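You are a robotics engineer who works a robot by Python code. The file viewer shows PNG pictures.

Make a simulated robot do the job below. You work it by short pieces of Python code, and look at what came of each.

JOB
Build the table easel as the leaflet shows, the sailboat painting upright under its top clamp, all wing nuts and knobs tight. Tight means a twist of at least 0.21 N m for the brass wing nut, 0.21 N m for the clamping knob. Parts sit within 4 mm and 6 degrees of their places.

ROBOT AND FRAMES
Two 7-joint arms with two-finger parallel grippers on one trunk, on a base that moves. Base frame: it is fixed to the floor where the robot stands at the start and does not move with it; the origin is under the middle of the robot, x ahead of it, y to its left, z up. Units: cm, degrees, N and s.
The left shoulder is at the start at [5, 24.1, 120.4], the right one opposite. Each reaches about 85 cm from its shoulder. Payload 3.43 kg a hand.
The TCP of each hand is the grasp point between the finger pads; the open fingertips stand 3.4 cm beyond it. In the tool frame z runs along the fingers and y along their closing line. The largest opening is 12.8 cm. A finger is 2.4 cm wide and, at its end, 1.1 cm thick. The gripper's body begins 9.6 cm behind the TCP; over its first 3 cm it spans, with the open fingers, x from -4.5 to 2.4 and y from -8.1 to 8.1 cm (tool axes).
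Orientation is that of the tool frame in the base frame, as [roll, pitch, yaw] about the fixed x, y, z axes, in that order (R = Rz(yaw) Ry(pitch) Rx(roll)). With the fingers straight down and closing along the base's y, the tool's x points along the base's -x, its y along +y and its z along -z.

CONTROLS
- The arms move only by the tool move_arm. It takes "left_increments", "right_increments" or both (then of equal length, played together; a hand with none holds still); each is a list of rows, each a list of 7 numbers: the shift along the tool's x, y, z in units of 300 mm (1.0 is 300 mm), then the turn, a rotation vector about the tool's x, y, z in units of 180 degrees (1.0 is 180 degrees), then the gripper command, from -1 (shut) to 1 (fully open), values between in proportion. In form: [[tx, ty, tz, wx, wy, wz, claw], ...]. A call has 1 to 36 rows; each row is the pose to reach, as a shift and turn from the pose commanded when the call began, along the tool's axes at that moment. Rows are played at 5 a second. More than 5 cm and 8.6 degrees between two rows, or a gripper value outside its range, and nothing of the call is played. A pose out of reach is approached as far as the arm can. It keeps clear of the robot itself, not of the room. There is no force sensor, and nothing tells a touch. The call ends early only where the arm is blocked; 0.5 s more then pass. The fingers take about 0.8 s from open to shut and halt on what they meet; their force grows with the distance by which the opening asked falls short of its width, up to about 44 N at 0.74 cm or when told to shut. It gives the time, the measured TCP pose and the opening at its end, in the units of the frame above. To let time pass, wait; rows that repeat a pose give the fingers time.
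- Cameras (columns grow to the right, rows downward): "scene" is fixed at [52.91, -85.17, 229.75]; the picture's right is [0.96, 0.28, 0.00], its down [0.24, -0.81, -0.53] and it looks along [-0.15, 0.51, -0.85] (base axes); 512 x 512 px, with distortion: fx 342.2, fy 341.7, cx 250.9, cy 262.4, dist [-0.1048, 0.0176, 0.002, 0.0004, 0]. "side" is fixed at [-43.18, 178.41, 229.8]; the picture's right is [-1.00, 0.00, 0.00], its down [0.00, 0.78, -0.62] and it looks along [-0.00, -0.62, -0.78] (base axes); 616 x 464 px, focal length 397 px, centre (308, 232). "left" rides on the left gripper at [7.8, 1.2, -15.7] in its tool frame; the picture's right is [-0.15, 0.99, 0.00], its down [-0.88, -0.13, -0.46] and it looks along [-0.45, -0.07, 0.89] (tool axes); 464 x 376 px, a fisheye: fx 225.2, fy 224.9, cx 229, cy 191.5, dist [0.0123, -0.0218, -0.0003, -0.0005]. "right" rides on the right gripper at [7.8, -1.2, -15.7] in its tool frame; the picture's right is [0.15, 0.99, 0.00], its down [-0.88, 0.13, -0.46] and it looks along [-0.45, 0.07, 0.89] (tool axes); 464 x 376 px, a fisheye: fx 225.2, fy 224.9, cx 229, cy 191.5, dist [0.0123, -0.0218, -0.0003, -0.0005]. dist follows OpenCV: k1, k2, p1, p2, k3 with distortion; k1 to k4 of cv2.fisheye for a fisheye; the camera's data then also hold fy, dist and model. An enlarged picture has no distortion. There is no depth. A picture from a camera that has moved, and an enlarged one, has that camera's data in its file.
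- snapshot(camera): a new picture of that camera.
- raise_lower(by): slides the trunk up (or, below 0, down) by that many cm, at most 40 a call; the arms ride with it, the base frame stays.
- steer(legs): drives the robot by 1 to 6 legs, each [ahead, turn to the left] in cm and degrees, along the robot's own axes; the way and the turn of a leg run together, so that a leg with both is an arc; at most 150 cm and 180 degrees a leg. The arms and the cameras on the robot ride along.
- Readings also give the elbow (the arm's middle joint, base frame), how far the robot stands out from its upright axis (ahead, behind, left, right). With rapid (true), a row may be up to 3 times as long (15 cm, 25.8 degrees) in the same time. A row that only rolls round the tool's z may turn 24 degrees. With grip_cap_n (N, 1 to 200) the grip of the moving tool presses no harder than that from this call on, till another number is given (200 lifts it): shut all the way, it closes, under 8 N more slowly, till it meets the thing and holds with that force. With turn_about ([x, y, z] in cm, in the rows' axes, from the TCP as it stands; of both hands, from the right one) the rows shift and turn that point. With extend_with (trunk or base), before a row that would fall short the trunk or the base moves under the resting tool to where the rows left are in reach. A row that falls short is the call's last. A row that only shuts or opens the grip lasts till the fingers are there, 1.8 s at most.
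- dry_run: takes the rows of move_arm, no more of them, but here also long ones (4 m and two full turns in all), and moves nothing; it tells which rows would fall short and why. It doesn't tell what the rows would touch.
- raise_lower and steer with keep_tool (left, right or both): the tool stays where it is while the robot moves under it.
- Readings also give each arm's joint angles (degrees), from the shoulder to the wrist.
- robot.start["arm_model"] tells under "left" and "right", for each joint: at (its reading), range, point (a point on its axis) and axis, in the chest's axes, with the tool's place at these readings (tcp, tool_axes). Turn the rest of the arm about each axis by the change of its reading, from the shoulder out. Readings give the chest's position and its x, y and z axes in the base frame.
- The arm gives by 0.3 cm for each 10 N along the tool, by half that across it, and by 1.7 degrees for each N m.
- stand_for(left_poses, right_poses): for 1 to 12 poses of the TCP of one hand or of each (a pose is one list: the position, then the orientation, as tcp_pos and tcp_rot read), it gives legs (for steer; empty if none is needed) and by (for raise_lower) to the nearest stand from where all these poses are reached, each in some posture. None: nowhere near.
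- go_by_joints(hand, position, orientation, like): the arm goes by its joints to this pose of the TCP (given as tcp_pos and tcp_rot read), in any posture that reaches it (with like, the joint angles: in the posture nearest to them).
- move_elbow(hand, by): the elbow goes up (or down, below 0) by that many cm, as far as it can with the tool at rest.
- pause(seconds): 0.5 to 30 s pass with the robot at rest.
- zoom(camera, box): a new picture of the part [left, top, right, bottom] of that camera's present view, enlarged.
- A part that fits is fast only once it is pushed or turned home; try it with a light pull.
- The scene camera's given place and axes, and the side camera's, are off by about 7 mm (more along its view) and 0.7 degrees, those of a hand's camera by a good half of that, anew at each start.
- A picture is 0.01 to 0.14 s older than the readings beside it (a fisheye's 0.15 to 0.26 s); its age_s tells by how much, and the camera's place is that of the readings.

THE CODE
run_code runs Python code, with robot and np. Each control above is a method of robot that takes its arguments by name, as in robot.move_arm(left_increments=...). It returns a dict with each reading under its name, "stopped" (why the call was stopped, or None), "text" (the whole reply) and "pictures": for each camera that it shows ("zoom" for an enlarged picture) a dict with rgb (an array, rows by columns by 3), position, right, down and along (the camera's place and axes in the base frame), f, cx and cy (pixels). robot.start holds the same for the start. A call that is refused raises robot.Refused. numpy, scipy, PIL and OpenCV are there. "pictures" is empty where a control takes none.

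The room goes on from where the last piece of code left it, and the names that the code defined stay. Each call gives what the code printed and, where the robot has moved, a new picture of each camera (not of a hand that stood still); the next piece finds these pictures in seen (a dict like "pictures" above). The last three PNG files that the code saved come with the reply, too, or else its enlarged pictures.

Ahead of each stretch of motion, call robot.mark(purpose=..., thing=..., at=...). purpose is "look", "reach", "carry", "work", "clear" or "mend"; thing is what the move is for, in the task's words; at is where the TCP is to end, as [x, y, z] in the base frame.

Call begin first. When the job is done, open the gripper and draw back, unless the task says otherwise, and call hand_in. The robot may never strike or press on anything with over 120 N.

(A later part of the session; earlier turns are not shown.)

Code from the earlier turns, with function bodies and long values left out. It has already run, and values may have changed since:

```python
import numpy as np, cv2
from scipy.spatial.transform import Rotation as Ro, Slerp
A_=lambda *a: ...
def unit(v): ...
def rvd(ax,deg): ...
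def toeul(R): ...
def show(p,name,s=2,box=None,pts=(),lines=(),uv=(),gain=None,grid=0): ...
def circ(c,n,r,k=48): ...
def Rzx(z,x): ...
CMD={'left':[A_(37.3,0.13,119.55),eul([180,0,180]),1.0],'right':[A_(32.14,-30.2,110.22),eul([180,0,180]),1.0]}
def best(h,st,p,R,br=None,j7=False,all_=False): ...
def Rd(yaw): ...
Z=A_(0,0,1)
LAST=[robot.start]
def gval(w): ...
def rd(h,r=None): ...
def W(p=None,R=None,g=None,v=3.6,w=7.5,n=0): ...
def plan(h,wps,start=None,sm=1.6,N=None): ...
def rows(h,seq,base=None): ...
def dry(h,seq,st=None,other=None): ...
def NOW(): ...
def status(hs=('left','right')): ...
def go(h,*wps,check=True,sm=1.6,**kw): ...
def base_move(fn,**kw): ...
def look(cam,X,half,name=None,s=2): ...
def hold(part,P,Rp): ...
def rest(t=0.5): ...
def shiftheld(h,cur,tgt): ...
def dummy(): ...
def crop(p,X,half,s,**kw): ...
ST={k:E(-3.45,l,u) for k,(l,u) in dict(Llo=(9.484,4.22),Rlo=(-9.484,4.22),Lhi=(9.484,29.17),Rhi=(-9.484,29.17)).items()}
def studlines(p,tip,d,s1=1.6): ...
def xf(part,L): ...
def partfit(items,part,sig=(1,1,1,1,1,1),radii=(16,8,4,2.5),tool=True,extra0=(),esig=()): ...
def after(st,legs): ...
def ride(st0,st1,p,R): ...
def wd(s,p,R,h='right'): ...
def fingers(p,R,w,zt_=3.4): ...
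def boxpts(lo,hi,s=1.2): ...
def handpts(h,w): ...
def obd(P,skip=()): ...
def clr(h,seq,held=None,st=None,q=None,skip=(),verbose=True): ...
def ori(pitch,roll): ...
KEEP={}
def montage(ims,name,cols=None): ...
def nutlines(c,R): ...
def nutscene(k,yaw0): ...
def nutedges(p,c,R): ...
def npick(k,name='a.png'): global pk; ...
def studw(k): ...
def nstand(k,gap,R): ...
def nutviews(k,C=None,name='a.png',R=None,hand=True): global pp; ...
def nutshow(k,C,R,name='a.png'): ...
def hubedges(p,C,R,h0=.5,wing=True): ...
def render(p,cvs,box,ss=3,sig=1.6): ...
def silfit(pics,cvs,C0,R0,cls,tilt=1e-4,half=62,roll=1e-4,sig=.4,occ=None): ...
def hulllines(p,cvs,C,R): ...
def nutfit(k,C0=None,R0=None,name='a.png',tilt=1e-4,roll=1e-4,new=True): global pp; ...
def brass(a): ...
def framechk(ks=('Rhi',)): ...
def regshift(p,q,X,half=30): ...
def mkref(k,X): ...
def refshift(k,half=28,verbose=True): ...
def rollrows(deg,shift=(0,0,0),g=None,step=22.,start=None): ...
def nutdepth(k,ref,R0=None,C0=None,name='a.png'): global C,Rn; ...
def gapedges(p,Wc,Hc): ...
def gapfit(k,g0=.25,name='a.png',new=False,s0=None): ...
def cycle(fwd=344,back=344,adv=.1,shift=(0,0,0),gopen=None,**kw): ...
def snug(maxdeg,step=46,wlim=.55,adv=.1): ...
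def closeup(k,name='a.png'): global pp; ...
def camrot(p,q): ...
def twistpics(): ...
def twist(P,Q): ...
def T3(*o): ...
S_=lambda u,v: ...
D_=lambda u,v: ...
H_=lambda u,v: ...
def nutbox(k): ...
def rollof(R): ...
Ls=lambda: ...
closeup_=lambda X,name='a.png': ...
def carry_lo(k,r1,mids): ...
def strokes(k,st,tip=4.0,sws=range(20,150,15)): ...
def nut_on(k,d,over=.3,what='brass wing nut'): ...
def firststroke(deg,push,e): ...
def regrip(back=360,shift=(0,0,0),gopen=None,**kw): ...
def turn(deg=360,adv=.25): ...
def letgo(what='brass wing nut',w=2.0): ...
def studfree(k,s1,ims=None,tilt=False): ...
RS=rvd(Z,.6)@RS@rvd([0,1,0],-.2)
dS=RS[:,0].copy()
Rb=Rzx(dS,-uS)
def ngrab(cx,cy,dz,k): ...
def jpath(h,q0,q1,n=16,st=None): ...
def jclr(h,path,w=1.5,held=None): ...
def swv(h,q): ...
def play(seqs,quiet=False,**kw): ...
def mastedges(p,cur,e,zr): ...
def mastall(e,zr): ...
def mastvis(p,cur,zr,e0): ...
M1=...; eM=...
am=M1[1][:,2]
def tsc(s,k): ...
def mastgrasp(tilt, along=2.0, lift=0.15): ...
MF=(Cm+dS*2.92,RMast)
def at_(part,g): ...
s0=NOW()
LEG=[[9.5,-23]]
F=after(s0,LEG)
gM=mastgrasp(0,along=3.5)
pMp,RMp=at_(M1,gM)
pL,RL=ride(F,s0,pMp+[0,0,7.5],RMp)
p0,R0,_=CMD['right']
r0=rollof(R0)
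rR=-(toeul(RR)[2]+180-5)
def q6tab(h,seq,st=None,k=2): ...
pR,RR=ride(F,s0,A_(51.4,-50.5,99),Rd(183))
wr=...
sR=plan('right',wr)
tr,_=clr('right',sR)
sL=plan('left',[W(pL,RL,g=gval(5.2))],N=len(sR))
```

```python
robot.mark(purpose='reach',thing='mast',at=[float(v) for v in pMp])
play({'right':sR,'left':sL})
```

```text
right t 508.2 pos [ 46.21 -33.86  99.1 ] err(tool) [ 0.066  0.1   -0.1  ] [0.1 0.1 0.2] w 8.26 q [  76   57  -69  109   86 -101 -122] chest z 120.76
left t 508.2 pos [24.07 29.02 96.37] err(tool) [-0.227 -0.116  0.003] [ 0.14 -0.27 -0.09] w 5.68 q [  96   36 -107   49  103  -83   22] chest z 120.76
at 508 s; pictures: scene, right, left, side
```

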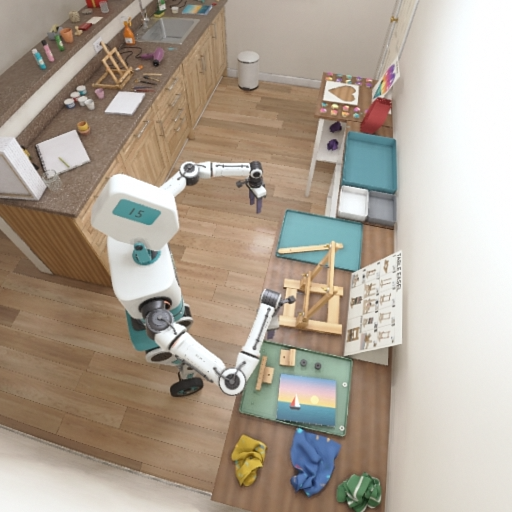

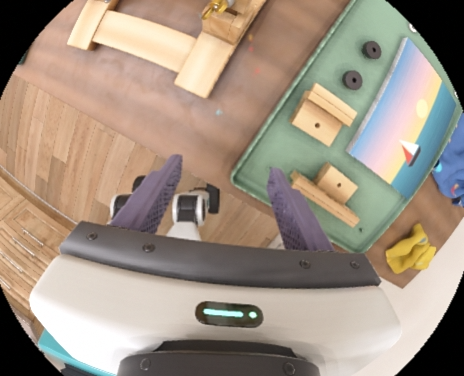

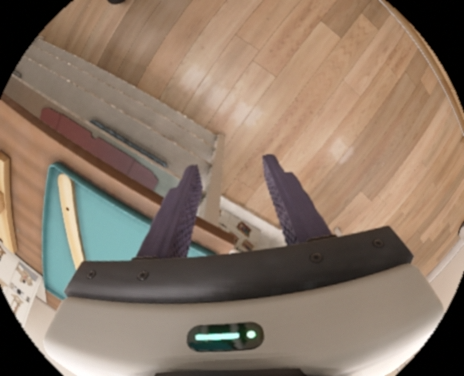

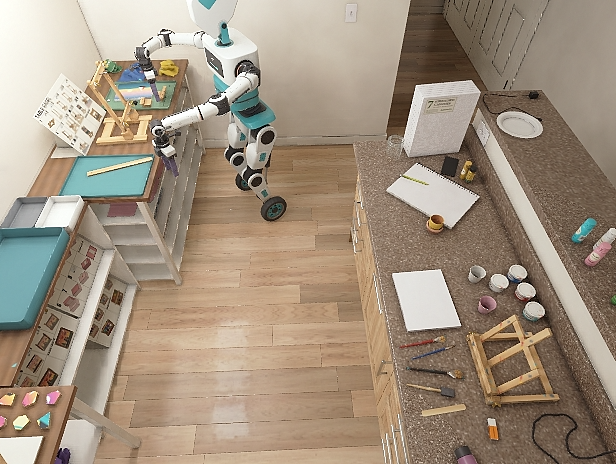

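```python
for nm,X,hf in (('lh',(50.5,-50.5,87.4),42),('ch',(57,-41.5,87.4),36)):
    KEEP['m_'+nm]=look('right',A_(X),hf)
    for c in ('scene','side'): KEEP[c+'_'+nm]=look(c,A_(X),{'scene':22,'side':16}[c] if nm=='lh' else 14)
r=base_move(robot.steer,legs=LEG); status()
rest()
PM=[look('left',M1[0]+am*zz,40) for zz in (12.5,5)]
montage([show(p,None,1.5,lines=xf(M1,list(mastall(eM,(-16,19)).values()))) for p in PM],'a.png')
```

```text
None [2.82, -31.83, 11.9] [2.97, -31.7, 120.64] [65.7, 28.0, 47.1, 56.0]
left t 509.9 pos [55.34 16.56 96.33] err(tool) [0. 0. 0.] [0. 0. 0.] w 5.18 q [  96   36 -107   48  103  -83   22] chest z 120.64
right t 509.9 pos [ 51.56 -50.11  99.13] err(tool) [0. 0. 0.] [0. 0. 0.] w 8.26 q [  76   57  -69  109   86 -101 -122] chest z 120.64
at 510 s; pictures: scene, right, left, side, a.png
```

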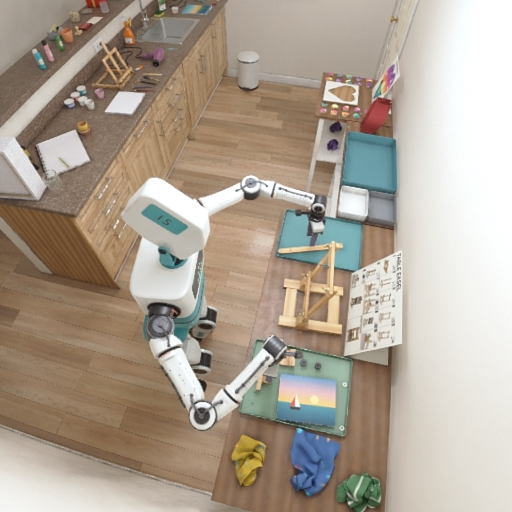

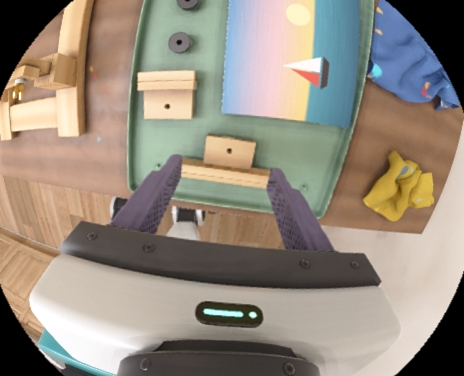

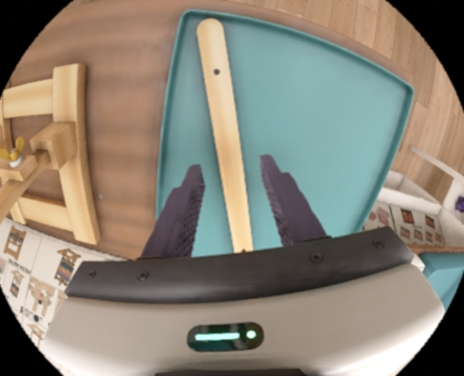

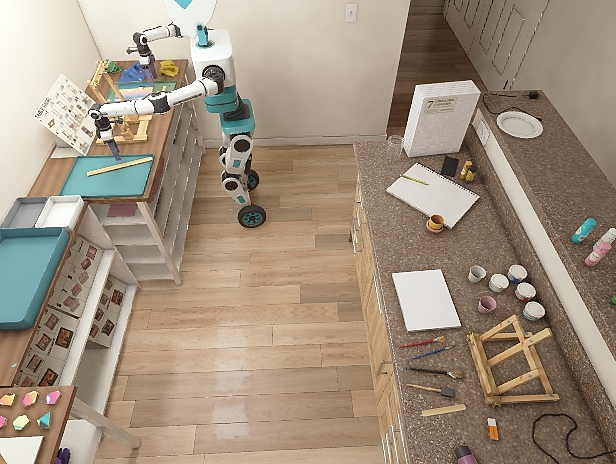

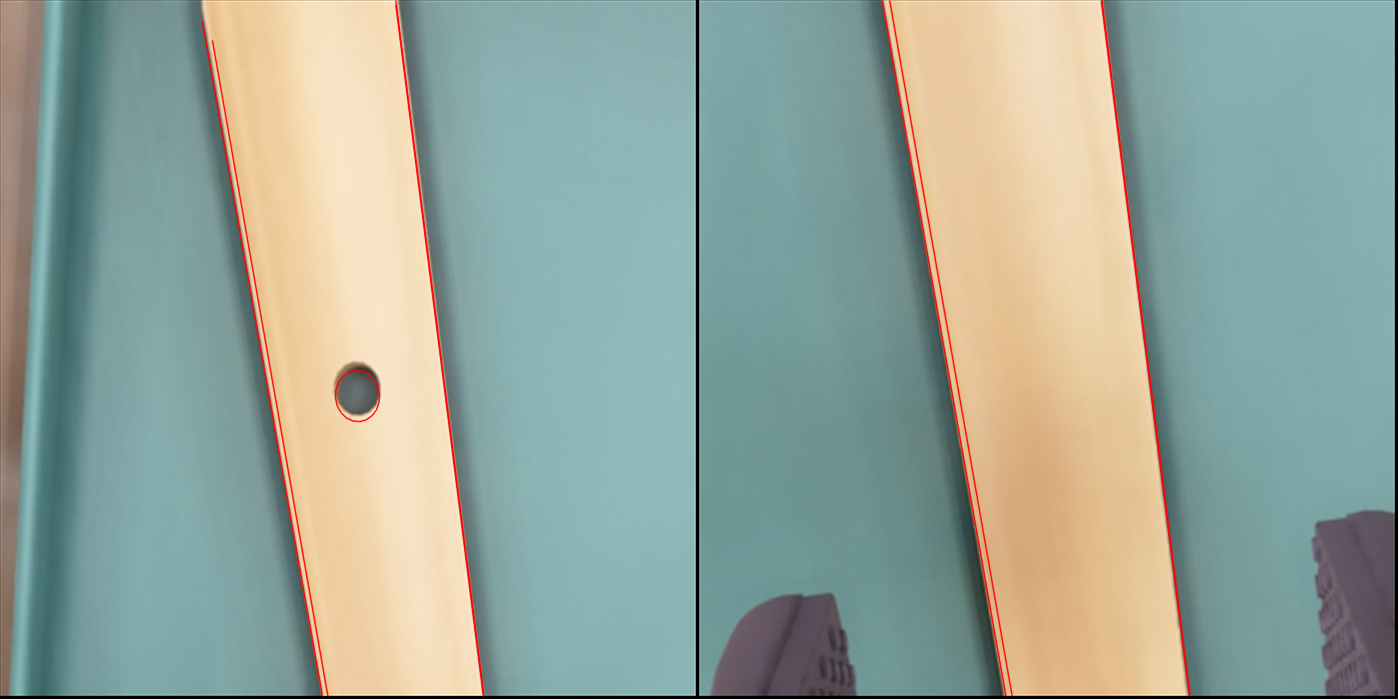

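```python
KEEP['r_lh']=look('right',A_(50.5,-50.5,87.4),52); KEEP['r_ch']=look('right',A_(57,-41.5,87.4),40)
KEEP['r_k1']=look('right',A_(64.12,-41.83,87.75),22); KEEP['r_k2']=look('right',A_(70.18,-41.63,87.75),22)
pg=pMp+[0,0,.06]
go('left',W(pg+[0,0,2.5],RMp,v=3),W(pg,v=1.6)); rest()
ps=look('side',pg-[0,0,3],14); p2=look('scene',pg-[0,0,3],16)
Fg=fingers(*rd('left'),LAST[0]['left_gripper_width'],3.37)
montage([show(ps,None,1.2,lines=Fg+xf(M1,list(mastall(eM,(-16,19)).values()))),show(p2,None,1.2,lines=Fg),show(look('left',pg-[0,0,3],50),None,1.3)],'a.png')
```

```text
left t 512.0 pos [55.48 15.74 89.18] err(tool) [ 0.012 -0.232 -0.247] [0.04 0.03 0.21] w 5.18 q [  88   34 -106   46  101  -77   21] chest z 120.67
at 512 s; pictures: scene, left, side, a.png
```

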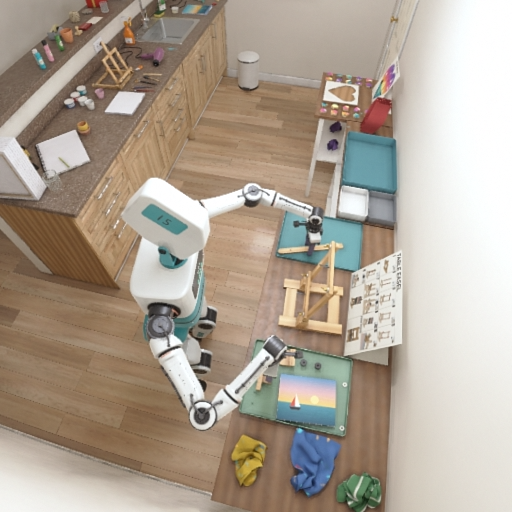

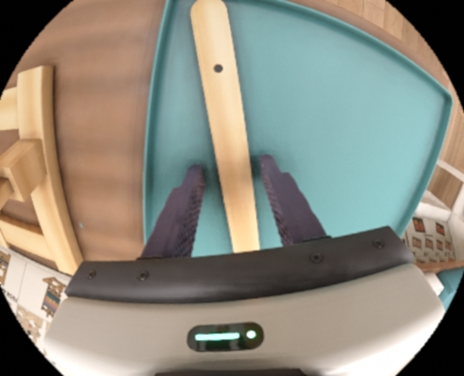

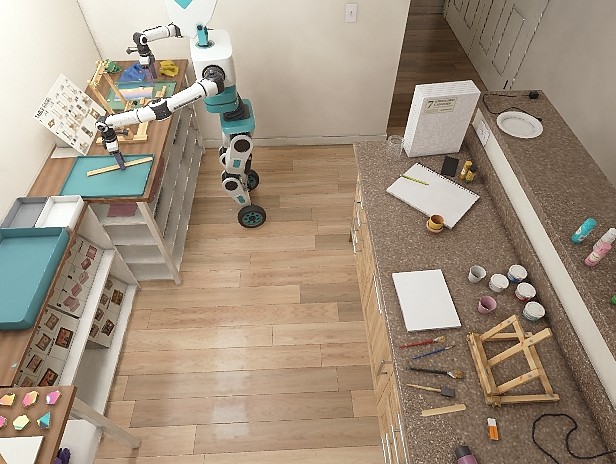

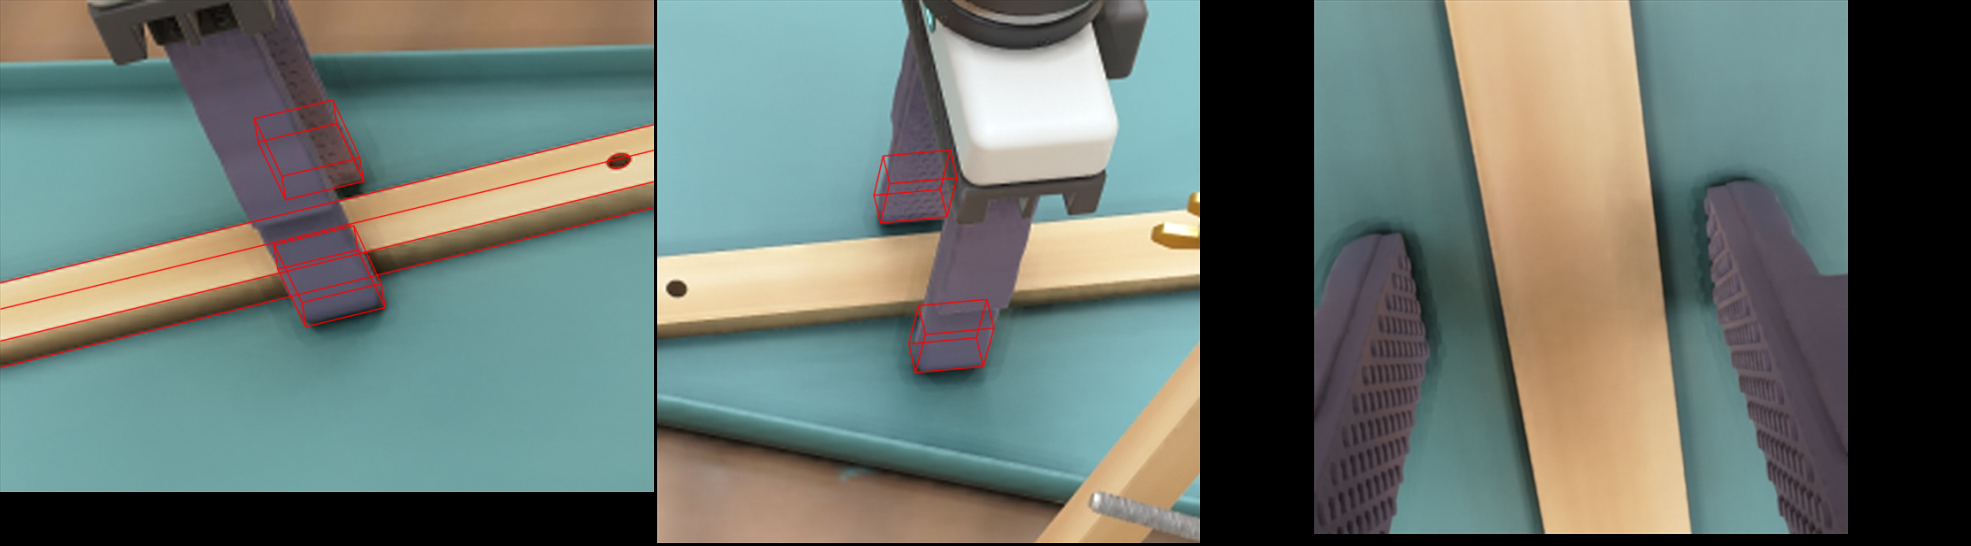

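```python
p_,R_,g_=CMD['left']
play({'left':[(p_+R_@A_(0,.08,.15),R_,gval(3.6)),(p_+R_@A_(0,.08,.15),R_,-1.),(p_+R_@A_(0,.08,.15),R_,-1.)]},grip_cap_n=200); rest()
status(['left'])
def mastpics(cur,hand=True):
    ht=cur[0]+cur[1][:,2]*12.47; hb=cur[0]-cur[1][:,2]*12.47
    it=[(look('scene',ht+cur[1][:,2]*1,16),(8,19)),(look('side',ht+cur[1][:,2]*1,12),(8,19)),(look('scene',hb+cur[1][:,2]*1,16),(-16,-8)),(look('side',hb+cur[1][:,2]*1,12),(-16,-8))]
    return it
def mastfit(it,cur,name='a.png',radii=(10,6,3.5,2.5),sig=(1,1,1,1,1,1)):
    c,vis,e=partfit([(p,mastvis(p,cur,zr,eM)) for p,zr in it],cur,sig=sig,radii=radii,tool=False,extra0=eM,esig=[.01]*6)
    if name: montage([show(p,None,1.0,lines=L_) for p,L_ in vis],name,2)
    return c
it=mastpics(M1); M2=mastfit([it[0],it[1],it[3]],M1)
pT,RT=rd('left'); HM=(RT.T@(M2[0]-pT),RT.T@M2[1]); print(HM, LAST[0]['left_gripper_width'])
```

```text
left t 513.3 pos [55.34 15.92 88.93] err(tool) [ 0.076 -0.092 -0.148] [ 0.24 -0.17  0.11] w 2.67 q [  88   34 -106   46  101  -76   21] chest z 120.68
left t 513.8 pos [55.37 15.89 88.93] err(tool) [ 0.059 -0.131 -0.148] [ 0.24 -0.17  0.11] w 2.67 q [  88   34 -106   46  101  -76   21] chest z 120.67
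fit [-0.017  0.162  0.001 -0.131  0.028 -0.04   1.422  1.019 12.472  2.184  6.387  0.356] sd [0.013 0.017 0.006 0.071 0.055 0.195 0.005 0.008 0.006 0.01  0.01  0.004] n 225 / 225 mad 0.2
(array([-3.551, -0.093,  2.517]), array([[ 0.003, -0.004,  1.   ],
       [ 0.005, -1.   , -0.004],
       [ 1.   ,  0.005, -0.003]])) 2.67
at 514 s; pictures: scene, left, side, a.png
```

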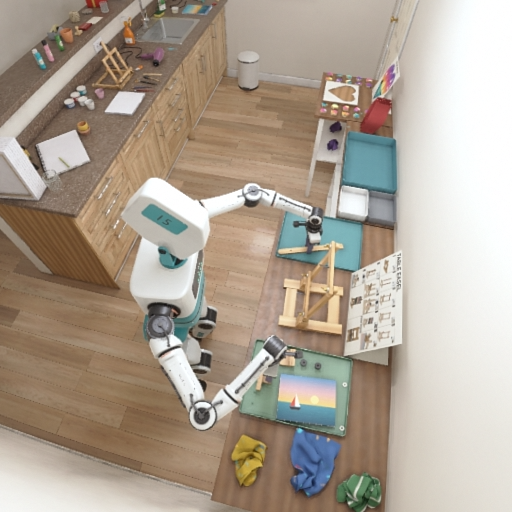

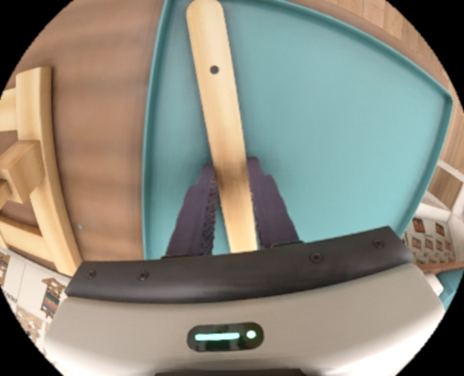

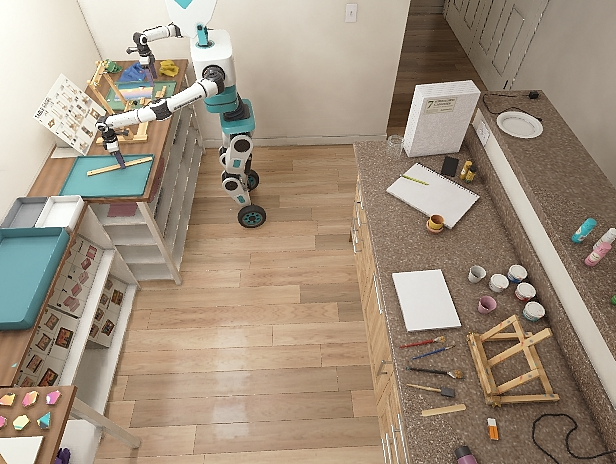

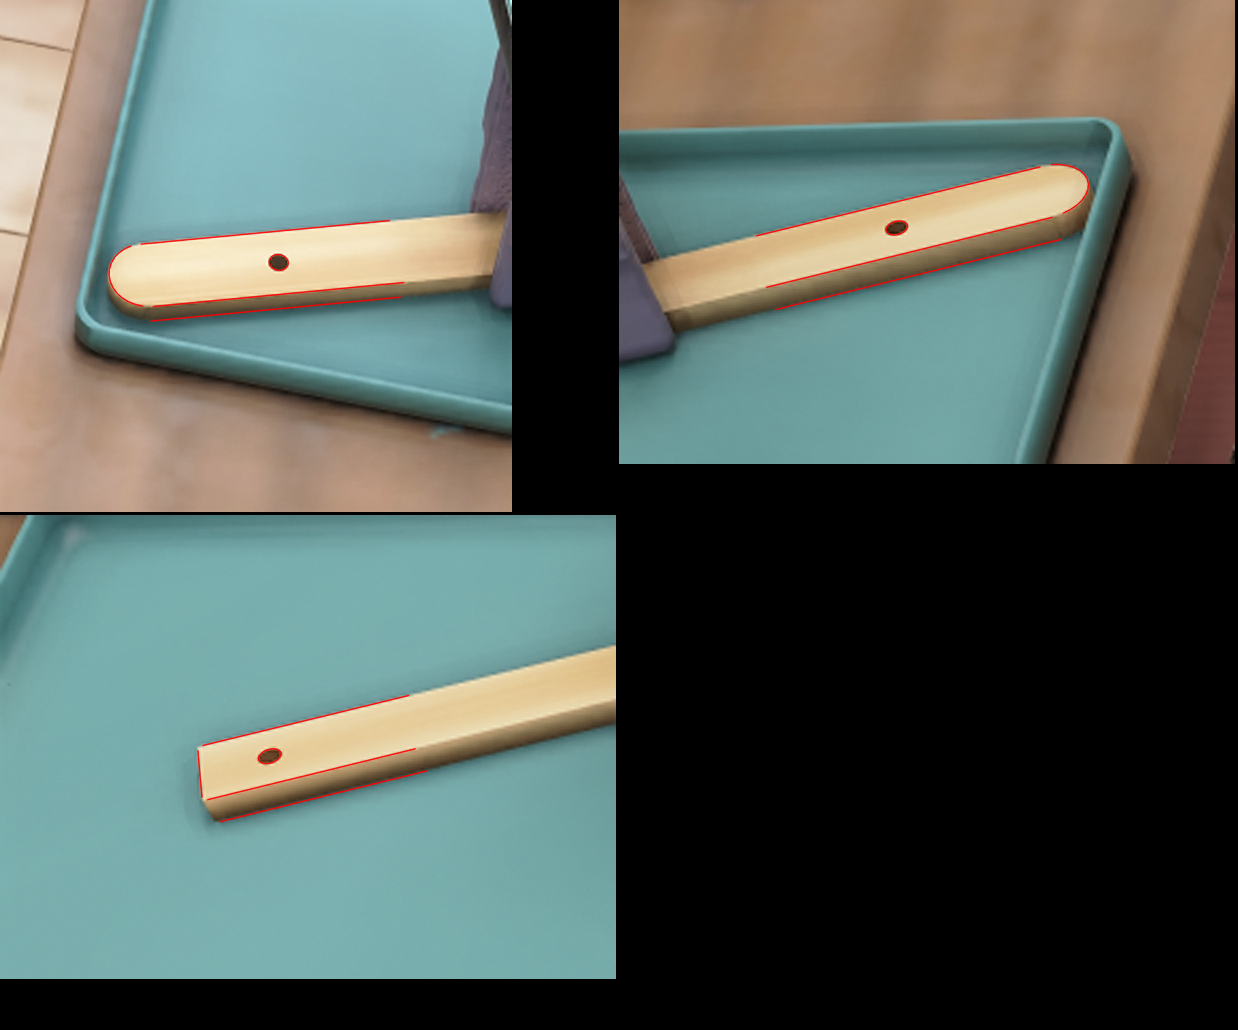

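```python
HM=(A_(-3.55,0,2.5),A_([0,0,1.],[0,-1,0],[1,0,0])) if False else (A_(-3.55,0,2.5),np.array([[0,0,1.],[0,-1,0],[1,0,0]]))
Cm=(ST['Clo']+ST['Chi'])/2
p1,R1=hold(HM,Cm-dS*1.75,RS); print(p1,rollof(R1))
heldM=xf(HM,[boxpts([0,-1.43,-14.7],[1.05,1.43,18.9],1.)])[0]
p0,R0,_=CMD['left']; r0=-(toeul(R0)[2]+180-5)
wps=[W(p0+[0,0,4.5],v=2.5),W(A_(49,15,100),ori(.05,r0+35),w=8),W(A_(43.5,11,107),ori(.25,r0+100),w=8),W(A_(43,1,112),ori(.62,r0+155),w=8),W(A_(47,-11,114),ori(.95,174),w=8),W(p1-dS*2.5,R1,v=2.5),W(p1,v=1.3)]
seq=plan('left',wps); print(len(seq),dry('left',seq)); tr,o=clr('left',seq,held=heldM)
print([round(swv('left',t[:7])) for t in tr[::2]]); q6tab('left',seq,k=3)
```

```text
[ 54.09  -15.852 114.145] 180.0
34 left hand would fall short: row 26, 27, 28, 29, 30, 31, 32, 33, 34 (row 26: joint 4 at its end (1 is at the shoulder); short by 2.2 cm and 9.0 degrees; another posture of the arm reaches the last pose; with extend_with the robot looks for a place from which the rows are in reach)
0 [55.4 16.  89.6] [  89   34 -106   47  101  -77   21] m 37 e0.0 fing 0.9 table; held 0.7 table;
1 [55.3 16.  91.7] [  91   35 -105   48  101  -79   22] m 35 e0.0 fing 3.0 table; held 2.8 table;
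2 [54.7 15.9 93.8] [  93   38 -105   53  100  -81   21] m 34 e0.0 fing 5.1 table; held 4.8 table;
3 [53.4 15.7 95.4] [  96   42 -105   61   99  -81   17] m 33 e0.0 
4 [51.9 15.5 96.9] [  98   46 -105   68   98  -82   12] m 33 e0.0 
5 [50.5 15.2 98.5] [ 101   49 -105   74   97  -83    6] m 32 e0.0 
6 [49.2 14.9 99.8] [ 103   52 -104   79   97  -83    1] m 31 e0.0 
7 [ 48.3  14.5 100.8] [ 104   55 -104   84   95  -83   -4] m 31 e0.0 
8 [ 47.7  14.  101.7] [ 105   57 -104   89   94  -83   -9] m 31 e0.0 
9 [ 47.   13.6 102.5] [ 107   59 -104   93   93  -83  -15] m 32 e0.0 
10 [ 46.4  13.1 103.4] [ 108   61 -103   97   91  -83  -20] m 32 e0.0 held 4.1 upL;
11 [ 45.7  12.6 104.2] [ 109   63 -103  100   91  -82  -26] m 32 e0.0 held 3.6 upL;
12 [ 45.   12.1 105. ] [ 110   65 -102  104   90  -82  -33] m 32 e0.0 held 4.0 upL;
13 [ 44.4  11.6 105.9] [ 111   67 -101  107   90  -82  -39] m 33 e0.0 held 5.4 nutLlo;
14 [ 43.8  11.1 106.7] [ 112   69 -101  110   89  -81  -46] m 33 e0.0 
15 [ 43.5  10.1 107.4] [ 113   70 -100  114   88  -81  -50] m 29 e0.0 
16 [ 43.4   8.8 108.1] [ 114   70 -100  119   84  -80  -52] m 25 e0.0 
17 [ 43.3   7.5 108.7] [ 114   70 -100  123   81  -79  -54] m 20 e0.0 
18 [ 43.3   6.2 109.4] [ 115   71 -100  127   77  -78  -57] m 16 e0.0 
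19 [ 43.2   4.9 110. ] [115  71 -99 131  74 -77 -60] m 13 e0.0 
20 [ 43.1   3.6 110.7] [116  71 -99 134  70 -75 -63] m 9 e0.0 
21 [ 43.1   2.3 111.3] [116  71 -99 138  67 -74 -66] m 6 e0.0 
22 [ 43.2   0.8 111.9] [ 116   70 -100  140   62  -73  -68] m 3 e0.0 
23 [ 43.7  -1.2 112.4] [ 115   66 -101  143   55  -75  -67] m 1 e0.0 
24 [ 44.4  -3.3 112.7] [ 114   61 -102  143   47  -78  -65] m 1 e1.4 
25 [ 45.2  -5.5 113.1] [ 113   54 -104  143   39  -82  -64] m 1 e2.1 
26 [ 45.9  -7.7 113.5] [ 113   48 -106  143   32  -86  -64] m 1 e2.3 
27 [ 46.7  -9.9 113.8] [ 112   42 -109  143   26  -89  -65] m 1 e1.7 
28 [ 47.9 -11.9 114.1] [ 111   36 -110  143   22  -91  -66] m 1 e0.0 
29 [ 49.5 -13.8 114.4] [ 111   31 -110  139   22  -92  -67] m 5 e0.0 held 4.5 stChi;
30 [ 51.2 -15.4 114.6] [ 111   27 -110  134   21  -92  -68] m 9 e0.0 held 3.2 stChi;
31 [ 52.6 -16.  114.5] [ 110   25 -111  131   20  -90  -69] m 12 e0.0 held 1.9 stClo;
32 [ 53.7 -15.9 114.2] [ 110   25 -111  129   20  -88  -69] m 14 e0.0 held 0.8 stClo;
33 [ 54.1 -15.9 114.1] [ 110   25 -111  128   19  -88  -69] m 15 e0.0 held 0.3 stClo;
[105, 103, 101, 98, 96, 95, 93, 90, 90, 91, 91, 92, 98, 104, 108, 111, 111]
0 [-105 -106 -106 -106 -105 -103 -101  -98  -94  -91  -87  -83  -79  -75  -71]
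3 [-116 -117 -118 -117 -116 -113 -110 -106 -102  -97  -92  -87  -82  -77  -72]
6 [-127 -129 -130 -129 -126 -123 -118 -113 -108 -101  -95  -89  -82  -76  -70]
9 [-131 -134 -134 -133 -131 -126 -121 -115 -109 -102  -94  -87  -80  -72  -65]
12 [-136 -138 -138 -136 -133 -128 -122 -115 -108 -100  -92  -84  -76  -68  -61]
15 [-139 -141 -141 -138 -134 -128 -121 -114 -106  -98  -89  -81  -72  -64  -55]
18 [-136 -138 -138 -136 -132 -126 -119 -112 -104  -96  -87  -78  -70  -61  -52]
21 [-132 -134 -134 -131 -127 -122 -115 -108 -100  -92  -84  -75  -67  -58  -49]
24 [-116 -119 -120 -120 -119 -117 -113 -108 -103  -97  -90  -84  -77  -69  -62]
27 [ -89  -93  -97 -100 -102 -103 -104 -104 -103 -101  -98  -95  -92  -87  -83]
30 [ -74  -79  -83  -88  -91  -94  -97  -99  -99 -100  -99  -97  -95  -92  -88]
33 [-70 -75 -79 -83 -86 -89 -92 -93 -94 -95 -94 -93 -91 -88 -85]
at 514 s; pictures: scene, side
```

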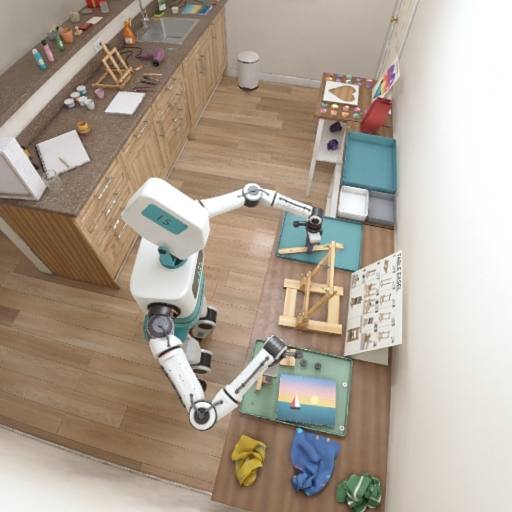

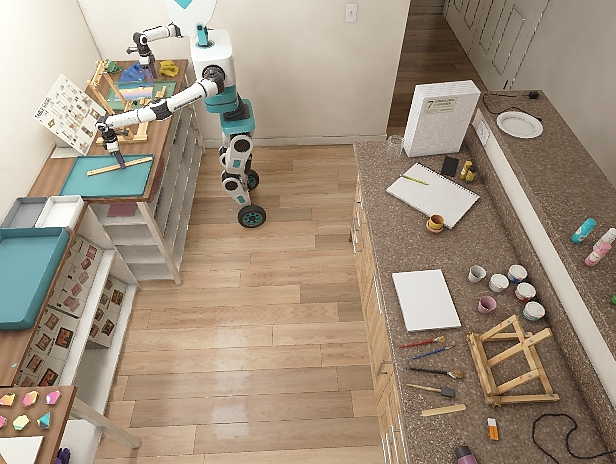

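```python
wps=[W(p0+[0,0,4.5],v=2.5),W(A_(50.5,18,100),ori(.05,r0+35),w=8),W(A_(47.5,16,107),ori(.25,r0+100),w=8),W(A_(48.5,5,112.5),ori(.62,r0+160),w=8),W(A_(50,-9,114.5),ori(.93,177),w=8),W(p1-dS*2.5,R1,v=2.5),W(p1,v=1.3)]
seq=plan('left',wps); print(len(seq),dry('left',seq)); tr,o=clr('left',seq,held=heldM)
```

```text
35 left hand would fall short: row 28, 29, 30, 31, 32, 33, 34, 35 (row 28: the arm would meet the robot's body; short by 0.1 cm and 8.0 degrees; another posture of the arm reaches the last pose; with extend_with the robot looks for a place from which the rows are in reach)
0 [55.4 16.  89.6] [  89   34 -106   47  101  -77   21] m 37 e0.0 fing 0.9 table; held 0.7 table;
1 [55.4 16.  91.7] [  91   35 -105   48  101  -79   22] m 35 e0.0 fing 3.0 table; held 2.8 table;
2 [54.9 16.2 93.7] [  93   37 -105   51  100  -81   20] m 34 e0.0 fing 5.0 table; held 4.7 table;
3 [53.9 16.6 95.3] [  95   40 -105   57  100  -81   15] m 33 e0.0 
4 [52.8 17.1 96.8] [  97   44 -105   62   99  -82    8] m 33 e0.0 
5 [51.7 17.5 98.3] [  99   47 -105   66   98  -83    2] m 32 e0.0 
6 [50.8 17.8 99.7] [ 101   50 -104   70   98  -84   -5] m 31 e0.0 
7 [ 50.2  17.8 100.7] [ 103   52 -104   74   96  -84  -11] m 31 e0.0 
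8 [ 49.8  17.6 101.5] [ 104   54 -104   77   95  -83  -16] m 31 e0.0 
9 [ 49.5  17.3 102.4] [ 105   56 -103   81   94  -83  -22] m 32 e0.0 
10 [ 49.1  17.1 103.2] [ 106   58 -103   84   93  -82  -28] m 32 e0.0 
11 [ 48.8  16.9 104. ] [ 107   59 -102   87   92  -81  -34] m 33 e0.0 
12 [ 48.4  16.6 104.8] [ 108   61 -102   90   91  -81  -41] m 34 e0.0 held 5.5 upL;
13 [ 48.1  16.4 105.7] [ 109   63 -101   93   91  -80  -48] m 34 e0.0 held 5.5 upL;
14 [ 47.7  16.1 106.5] [ 109   65 -101   95   91  -80  -55] m 35 e0.0 held 6.0 upL;
15 [ 47.6  15.4 107.2] [ 110   66 -100   98   89  -79  -60] m 36 e0.0 
16 [ 47.7  14.2 107.9] [ 111   67 -100  103   86  -78  -63] m 37 e0.0 
17 [ 47.8  12.9 108.6] [ 112   67 -100  107   83  -76  -65] m 36 e0.0 
18 [ 47.9  11.6 109.2] [ 112   68 -100  111   80  -75  -68] m 32 e0.0 
19 [ 48.   10.2 109.9] [ 113   68 -100  115   77  -73  -71] m 28 e0.0 
20 [ 48.1   8.9 110.5] [ 113   69 -100  119   73  -72  -74] m 25 e0.0 
21 [ 48.3   7.6 111.2] [ 113   69 -100  122   70  -70  -77] m 22 e0.0 
22 [ 48.4   6.3 111.8] [ 113   69 -100  125   67  -68  -81] m 19 e0.0 
23 [ 48.5   4.7 112.4] [ 114   69 -100  128   63  -66  -83] m 16 e0.0 
24 [ 48.8   2.3 112.9] [ 113   66 -101  131   56  -67  -82] m 12 e0.0 
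25 [ 49.1  -0.3 113.3] [ 113   62 -102  135   48  -70  -79] m 9 e0.0 
26 [ 49.4  -3.  113.6] [ 112   57 -103  137   40  -73  -77] m 6 e0.0 held 4.5 nutLhi;
27 [ 49.6  -5.7 114. ] [ 111   51 -105  139   32  -77  -76] m 5 e0.0 held 2.9 nutLhi;
28 [ 50.   -8.3 114.4] [ 110   46 -107  139   26  -81  -76] m 4 e0.0 held 3.8 nutLhi;
29 [ 50.4 -10.8 114.5] [ 109   40 -107  138   23  -85  -74] m 5 e0.0 held 4.3 nutLhi;
30 [ 51.  -13.2 114.6] [ 108   34 -107  136   21  -89  -73] m 7 e0.0 held 3.2 stChi;
31 [ 51.6 -15.2 114.6] [ 107   28 -107  134   20  -92  -72] m 10 e0.0 held 2.7 stChi;
32 [ 52.6 -16.  114.5] [ 107   26 -108  131   19  -91  -72] m 12 e0.0 held 1.8 stClo;
33 [ 53.7 -15.9 114.2] [ 106   26 -108  129   18  -89  -72] m 14 e0.0 held 0.8 stClo;
34 [ 54.1 -15.9 114.1] [ 106   26 -108  128   18  -89  -73] m 15 e0.0 held 0.3 stClo;
at 514 s; pictures: scene, side
```

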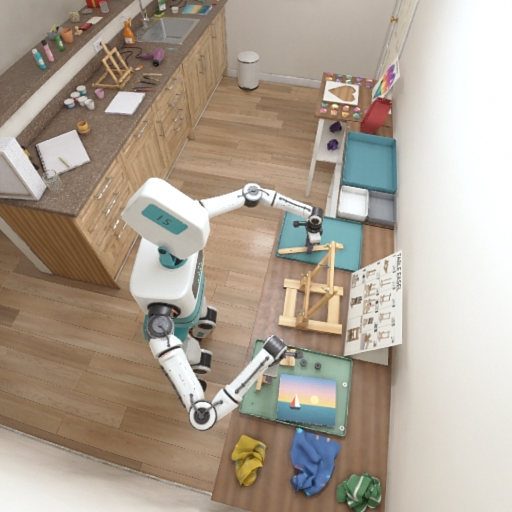

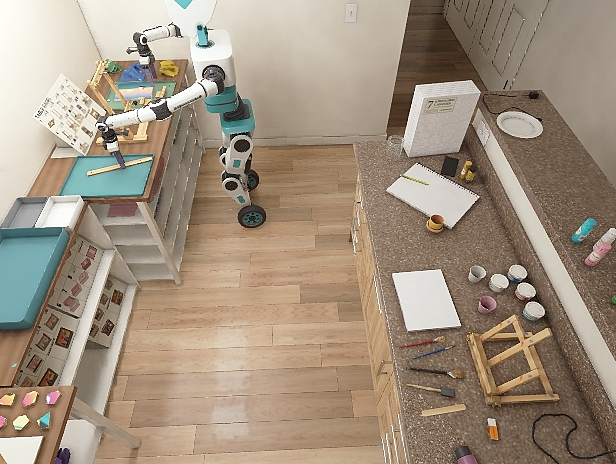

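```python
def unwrap(rs):
    out=[];prev=np.zeros(3)
    for r_ in rs:
        r_=list(r_); v=A_(r_[3:6]); n=np.linalg.norm(v)
        if n>1e-6:
            c=[v/n*(n+2*k) for k in (-2,-1,0,1)]; v=min(c,key=lambda u:np.linalg.norm(u-prev))
        prev=v; out.append([float(t) for t in (*r_[:3],*v,r_[6])])
    return out
def dry(h,seq,st=None,other=None):
    k=max(1,int(np.ceil(len(seq)/35))); s=seq[k-1::k]+([seq[-1]] if len(seq)%k else [])
    if st is not None:
        C=rvd([0,0,1],NOW()[2]-st[2]); s=[(C@(p-[st[0],st[1],st[3]])+[NOW()[0],NOW()[1],NOW()[3]],C@R,g) for p,R,g in s]
    return robot.dry_run(**{h+'_increments':unwrap(rows(h,s))})['text']
print([round(float(np.linalg.norm(r_[3:6])),2) for r_ in rows('left',seq)])
print(dry('left',seq))
wps2=[W(p0+[0,0,4.5],v=2.5),W(A_(50.5,18,100),ori(.05,r0+35),w=8),W(A_(47.5,16,107),ori(.25,r0+100),w=8),W(A_(48.5,5,112.5),ori(.62,r0+150),w=8),W(A_(50,-9,114.5),ori(.93,r0+165),w=8),W(p1-dS*2.5,ori(1,r0+170),v=2.5),W(p1,v=1.3)]
print(dry('left',plan('left',wps2)))
dummy()
```

```text
[0.0, 0.0, 0.02, 0.06, 0.1, 0.15, 0.19, 0.23, 0.28, 0.32, 0.36, 0.41, 0.45, 0.49, 0.54, 0.58, 0.62, 0.66, 0.7, 0.74, 0.78, 0.82, 0.86, 0.89, 0.93, 0.96, 0.99, 0.98, 0.95, 0.94, 0.93, 0.93, 0.93, 0.93, 0.93]
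every row is in reach
every row is in reach
at 514 s; pictures: scene, side, a.png
```

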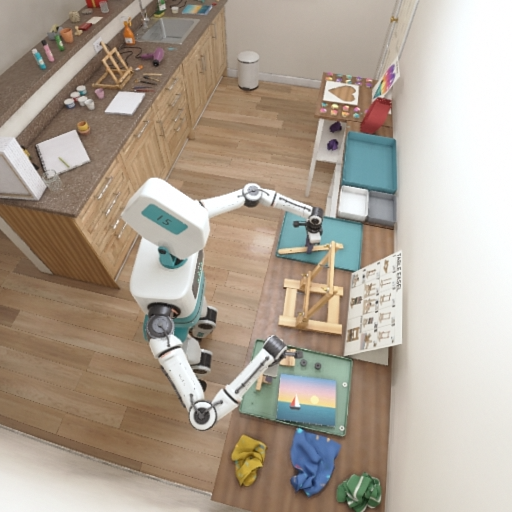

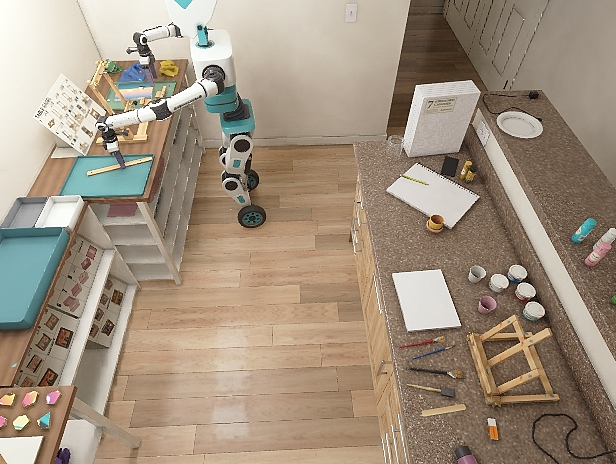

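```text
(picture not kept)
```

```python
p1,R1=hold(HM,Cm-dS*2.0,RS)
wps=[W(p0+[0,0,4.5],v=2.5),W(A_(50.5,18,100),ori(.05,r0+35),w=8),W(A_(47.5,16,107),ori(.25,r0+100),w=8),W(A_(48.3,5,112.5),ori(.64,r0+160),w=8),W(A_(49.8,-9,114.5),ori(.94,177),w=8),W(p1-dS*2.2,R1,v=2.5),W(p1,v=1.3)]
seq=plan('left',wps); print(len(seq),dry('left',seq))
for k in ('Ctop','Clow'): mkref(k,ST['Chi' if k=='Ctop' else 'Clo']+RS@A_(4,-9.4,0))
robot.mark(purpose='carry',thing='mast',at=[float(v) for v in p1+dS*4.9])
play({'left':seq}); rest()
pT,RT=rd('left'); cur=(pT+RT@HM[0],RT@HM[1])
it=mastpics(cur); M3=mastfit(it,cur)
def mastoff(c):
    for k,s in (('Chi',1),('Clo',-1)):
        print(k,'stud tip - hole (back face), n l u',RS.T@(ST[k]-(c[0]+c[1]@A_(1.03,0,s*12.472))))
    print('turn',np.degrees(Ro.from_matrix(RS.T@c[1]).as_rotvec()))
mastoff(M3)
```

```text
35 every row is in reach
left t 521.2 pos [ 53.85 -16.16 114.32] err(tool) [ 0.112  0.283 -0.051] [-0.11  0.   -0.16] w 2.67 q [ 108   26 -109  128   19  -89  -71] chest z 120.57
fit [ 0.273  0.076 -0.014 -0.034 -0.34  -0.489  1.418  1.015 12.47   2.185  6.378  0.352] sd [0.003 0.005 0.009 0.024 0.011 0.141 0.007 0.006 0.008 0.012 0.015 0.006] n 287 / 296 mad 0.37
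Chi stud tip - hole (back face), n l u [ 0.822  0.185 -0.091]
Clo stud tip - hole (back face), n l u [ 0.653  0.279 -0.05 ]
turn [-0.169 -0.241 -0.598]
at 522 s; pictures: scene, left, side, a.png
```

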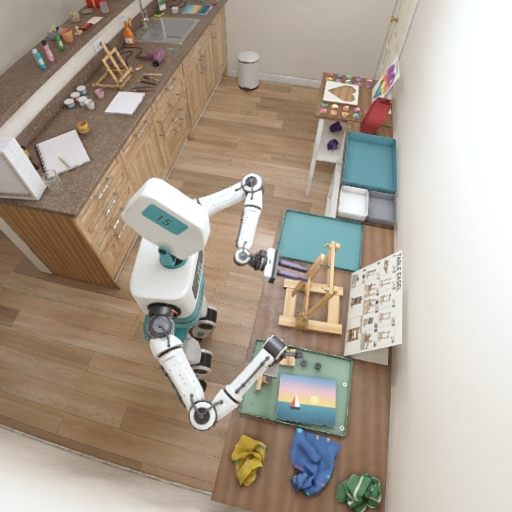

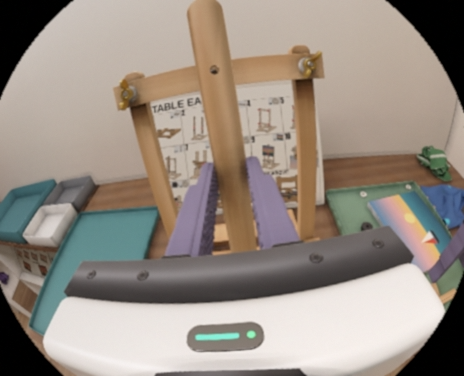

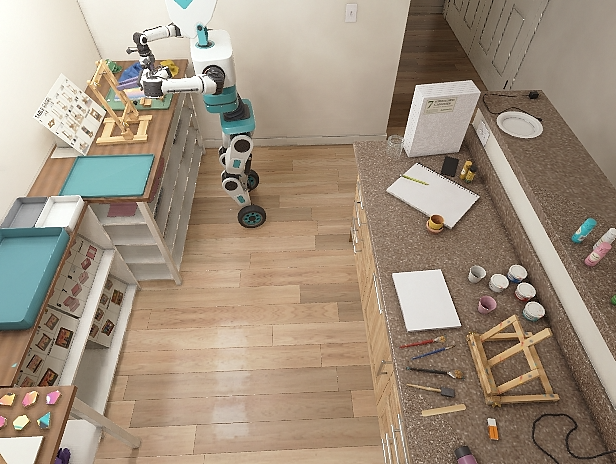

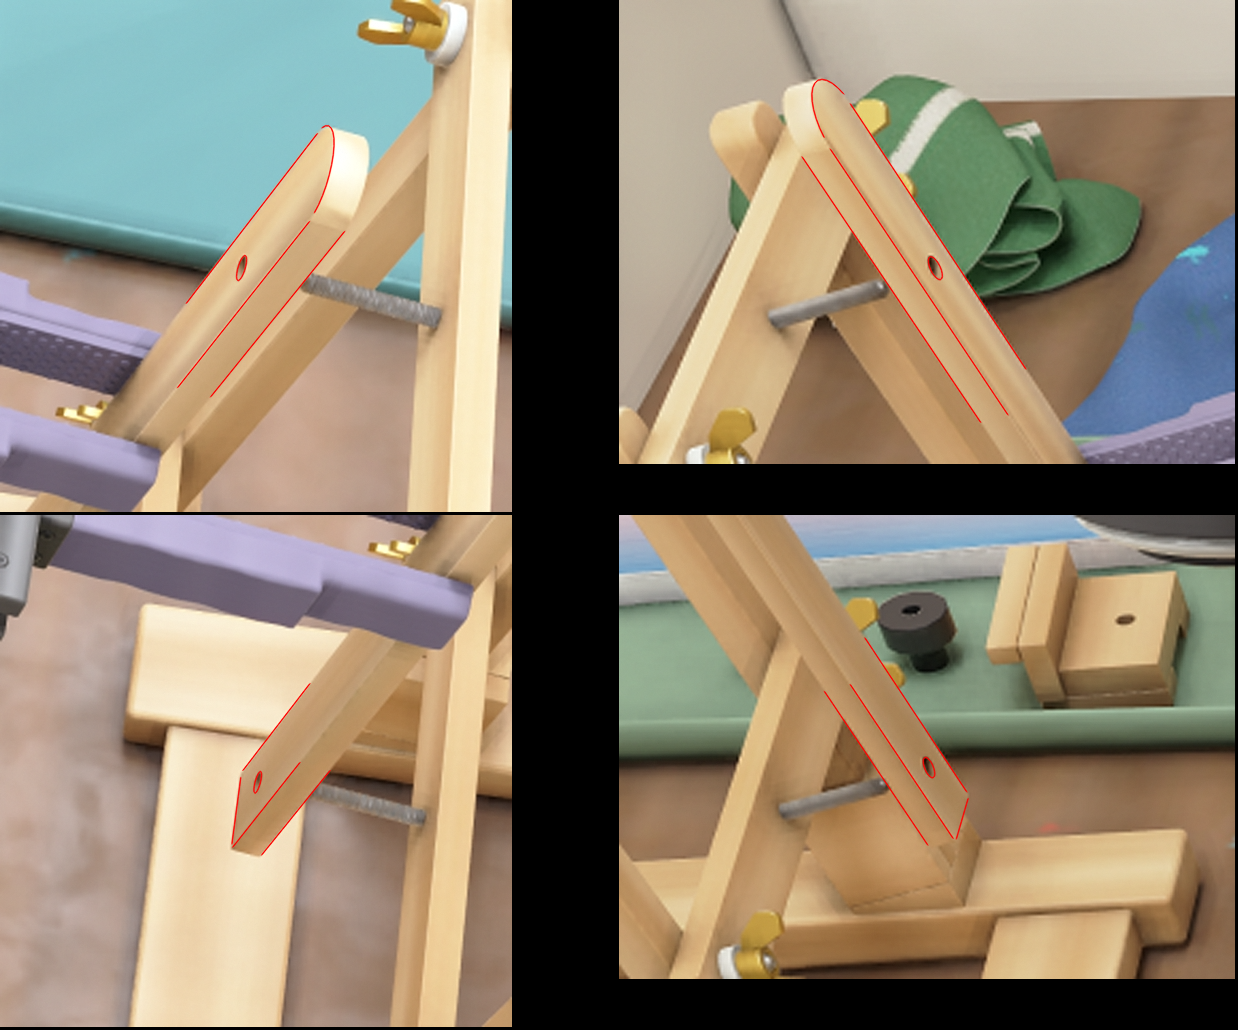

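```python
def masttarget(gap):
    zz=unit(ST['Chi']-ST['Clo']); R=Rzx(zz,dS); return (Cm-dS*(1.03+gap),R)
pc,Rc=shiftheld('left',M3,masttarget(.22))
e=CMD['left'][0]-rd('left')[0]; print(RS.T@e)
pc=pc-e*.3
go('left',W(pc,Rc,n=2.),sm=1); rest()
D=rd('left')[1]@RT.T; cur=(rd('left')[0]+D@(M3[0]-pT),D@M3[1]); pT,RT=rd('left')
it=mastpics(cur); M3=mastfit(it,cur,name=None); mastoff(M3)
ph=look('left',ST['Chi'],16)
montage([show(ph,None,1.2,lines=[circ(ST['Chi'],dS,.2),circ(M3[0]+M3[1]@A_(0,0,12.472),dS,.36)])]+[crop(p,ST['Chi' if zr[0]>0 else 'Clo'],70,4,lines=xf(M3,mastvis(p,M3,zr,eM)(eM))+studlines(p,ST['Chi' if zr[0]>0 else 'Clo'],dS,3)) for p,zr in it],'a.png',3)
```

```text
[ 0.035  0.284 -0.085]
left t 522.6 pos [ 54.38 -15.97 114.21] err(tool) [ 0.146  0.24  -0.026] [-0.17  0.29  0.03] w 2.67 q [ 108   25 -109  127   19  -89  -72] chest z 120.57
fit [-0.127 -0.069 -0.004  0.066  0.15   0.02   1.431  1.006 12.471  2.188  6.376  0.349] sd [0.003 0.006 0.009 0.023 0.011 0.163 0.008 0.007 0.007 0.017 0.016 0.006] n 291 / 296 mad 0.4
Chi stud tip - hole (back face), n l u [ 0.364  0.152 -0.106]
Clo stud tip - hole (back face), n l u [ 0.261  0.081 -0.065]
turn [ 0.21  -0.091  0.156]
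at 523 s; pictures: scene, left, side, a.png
```

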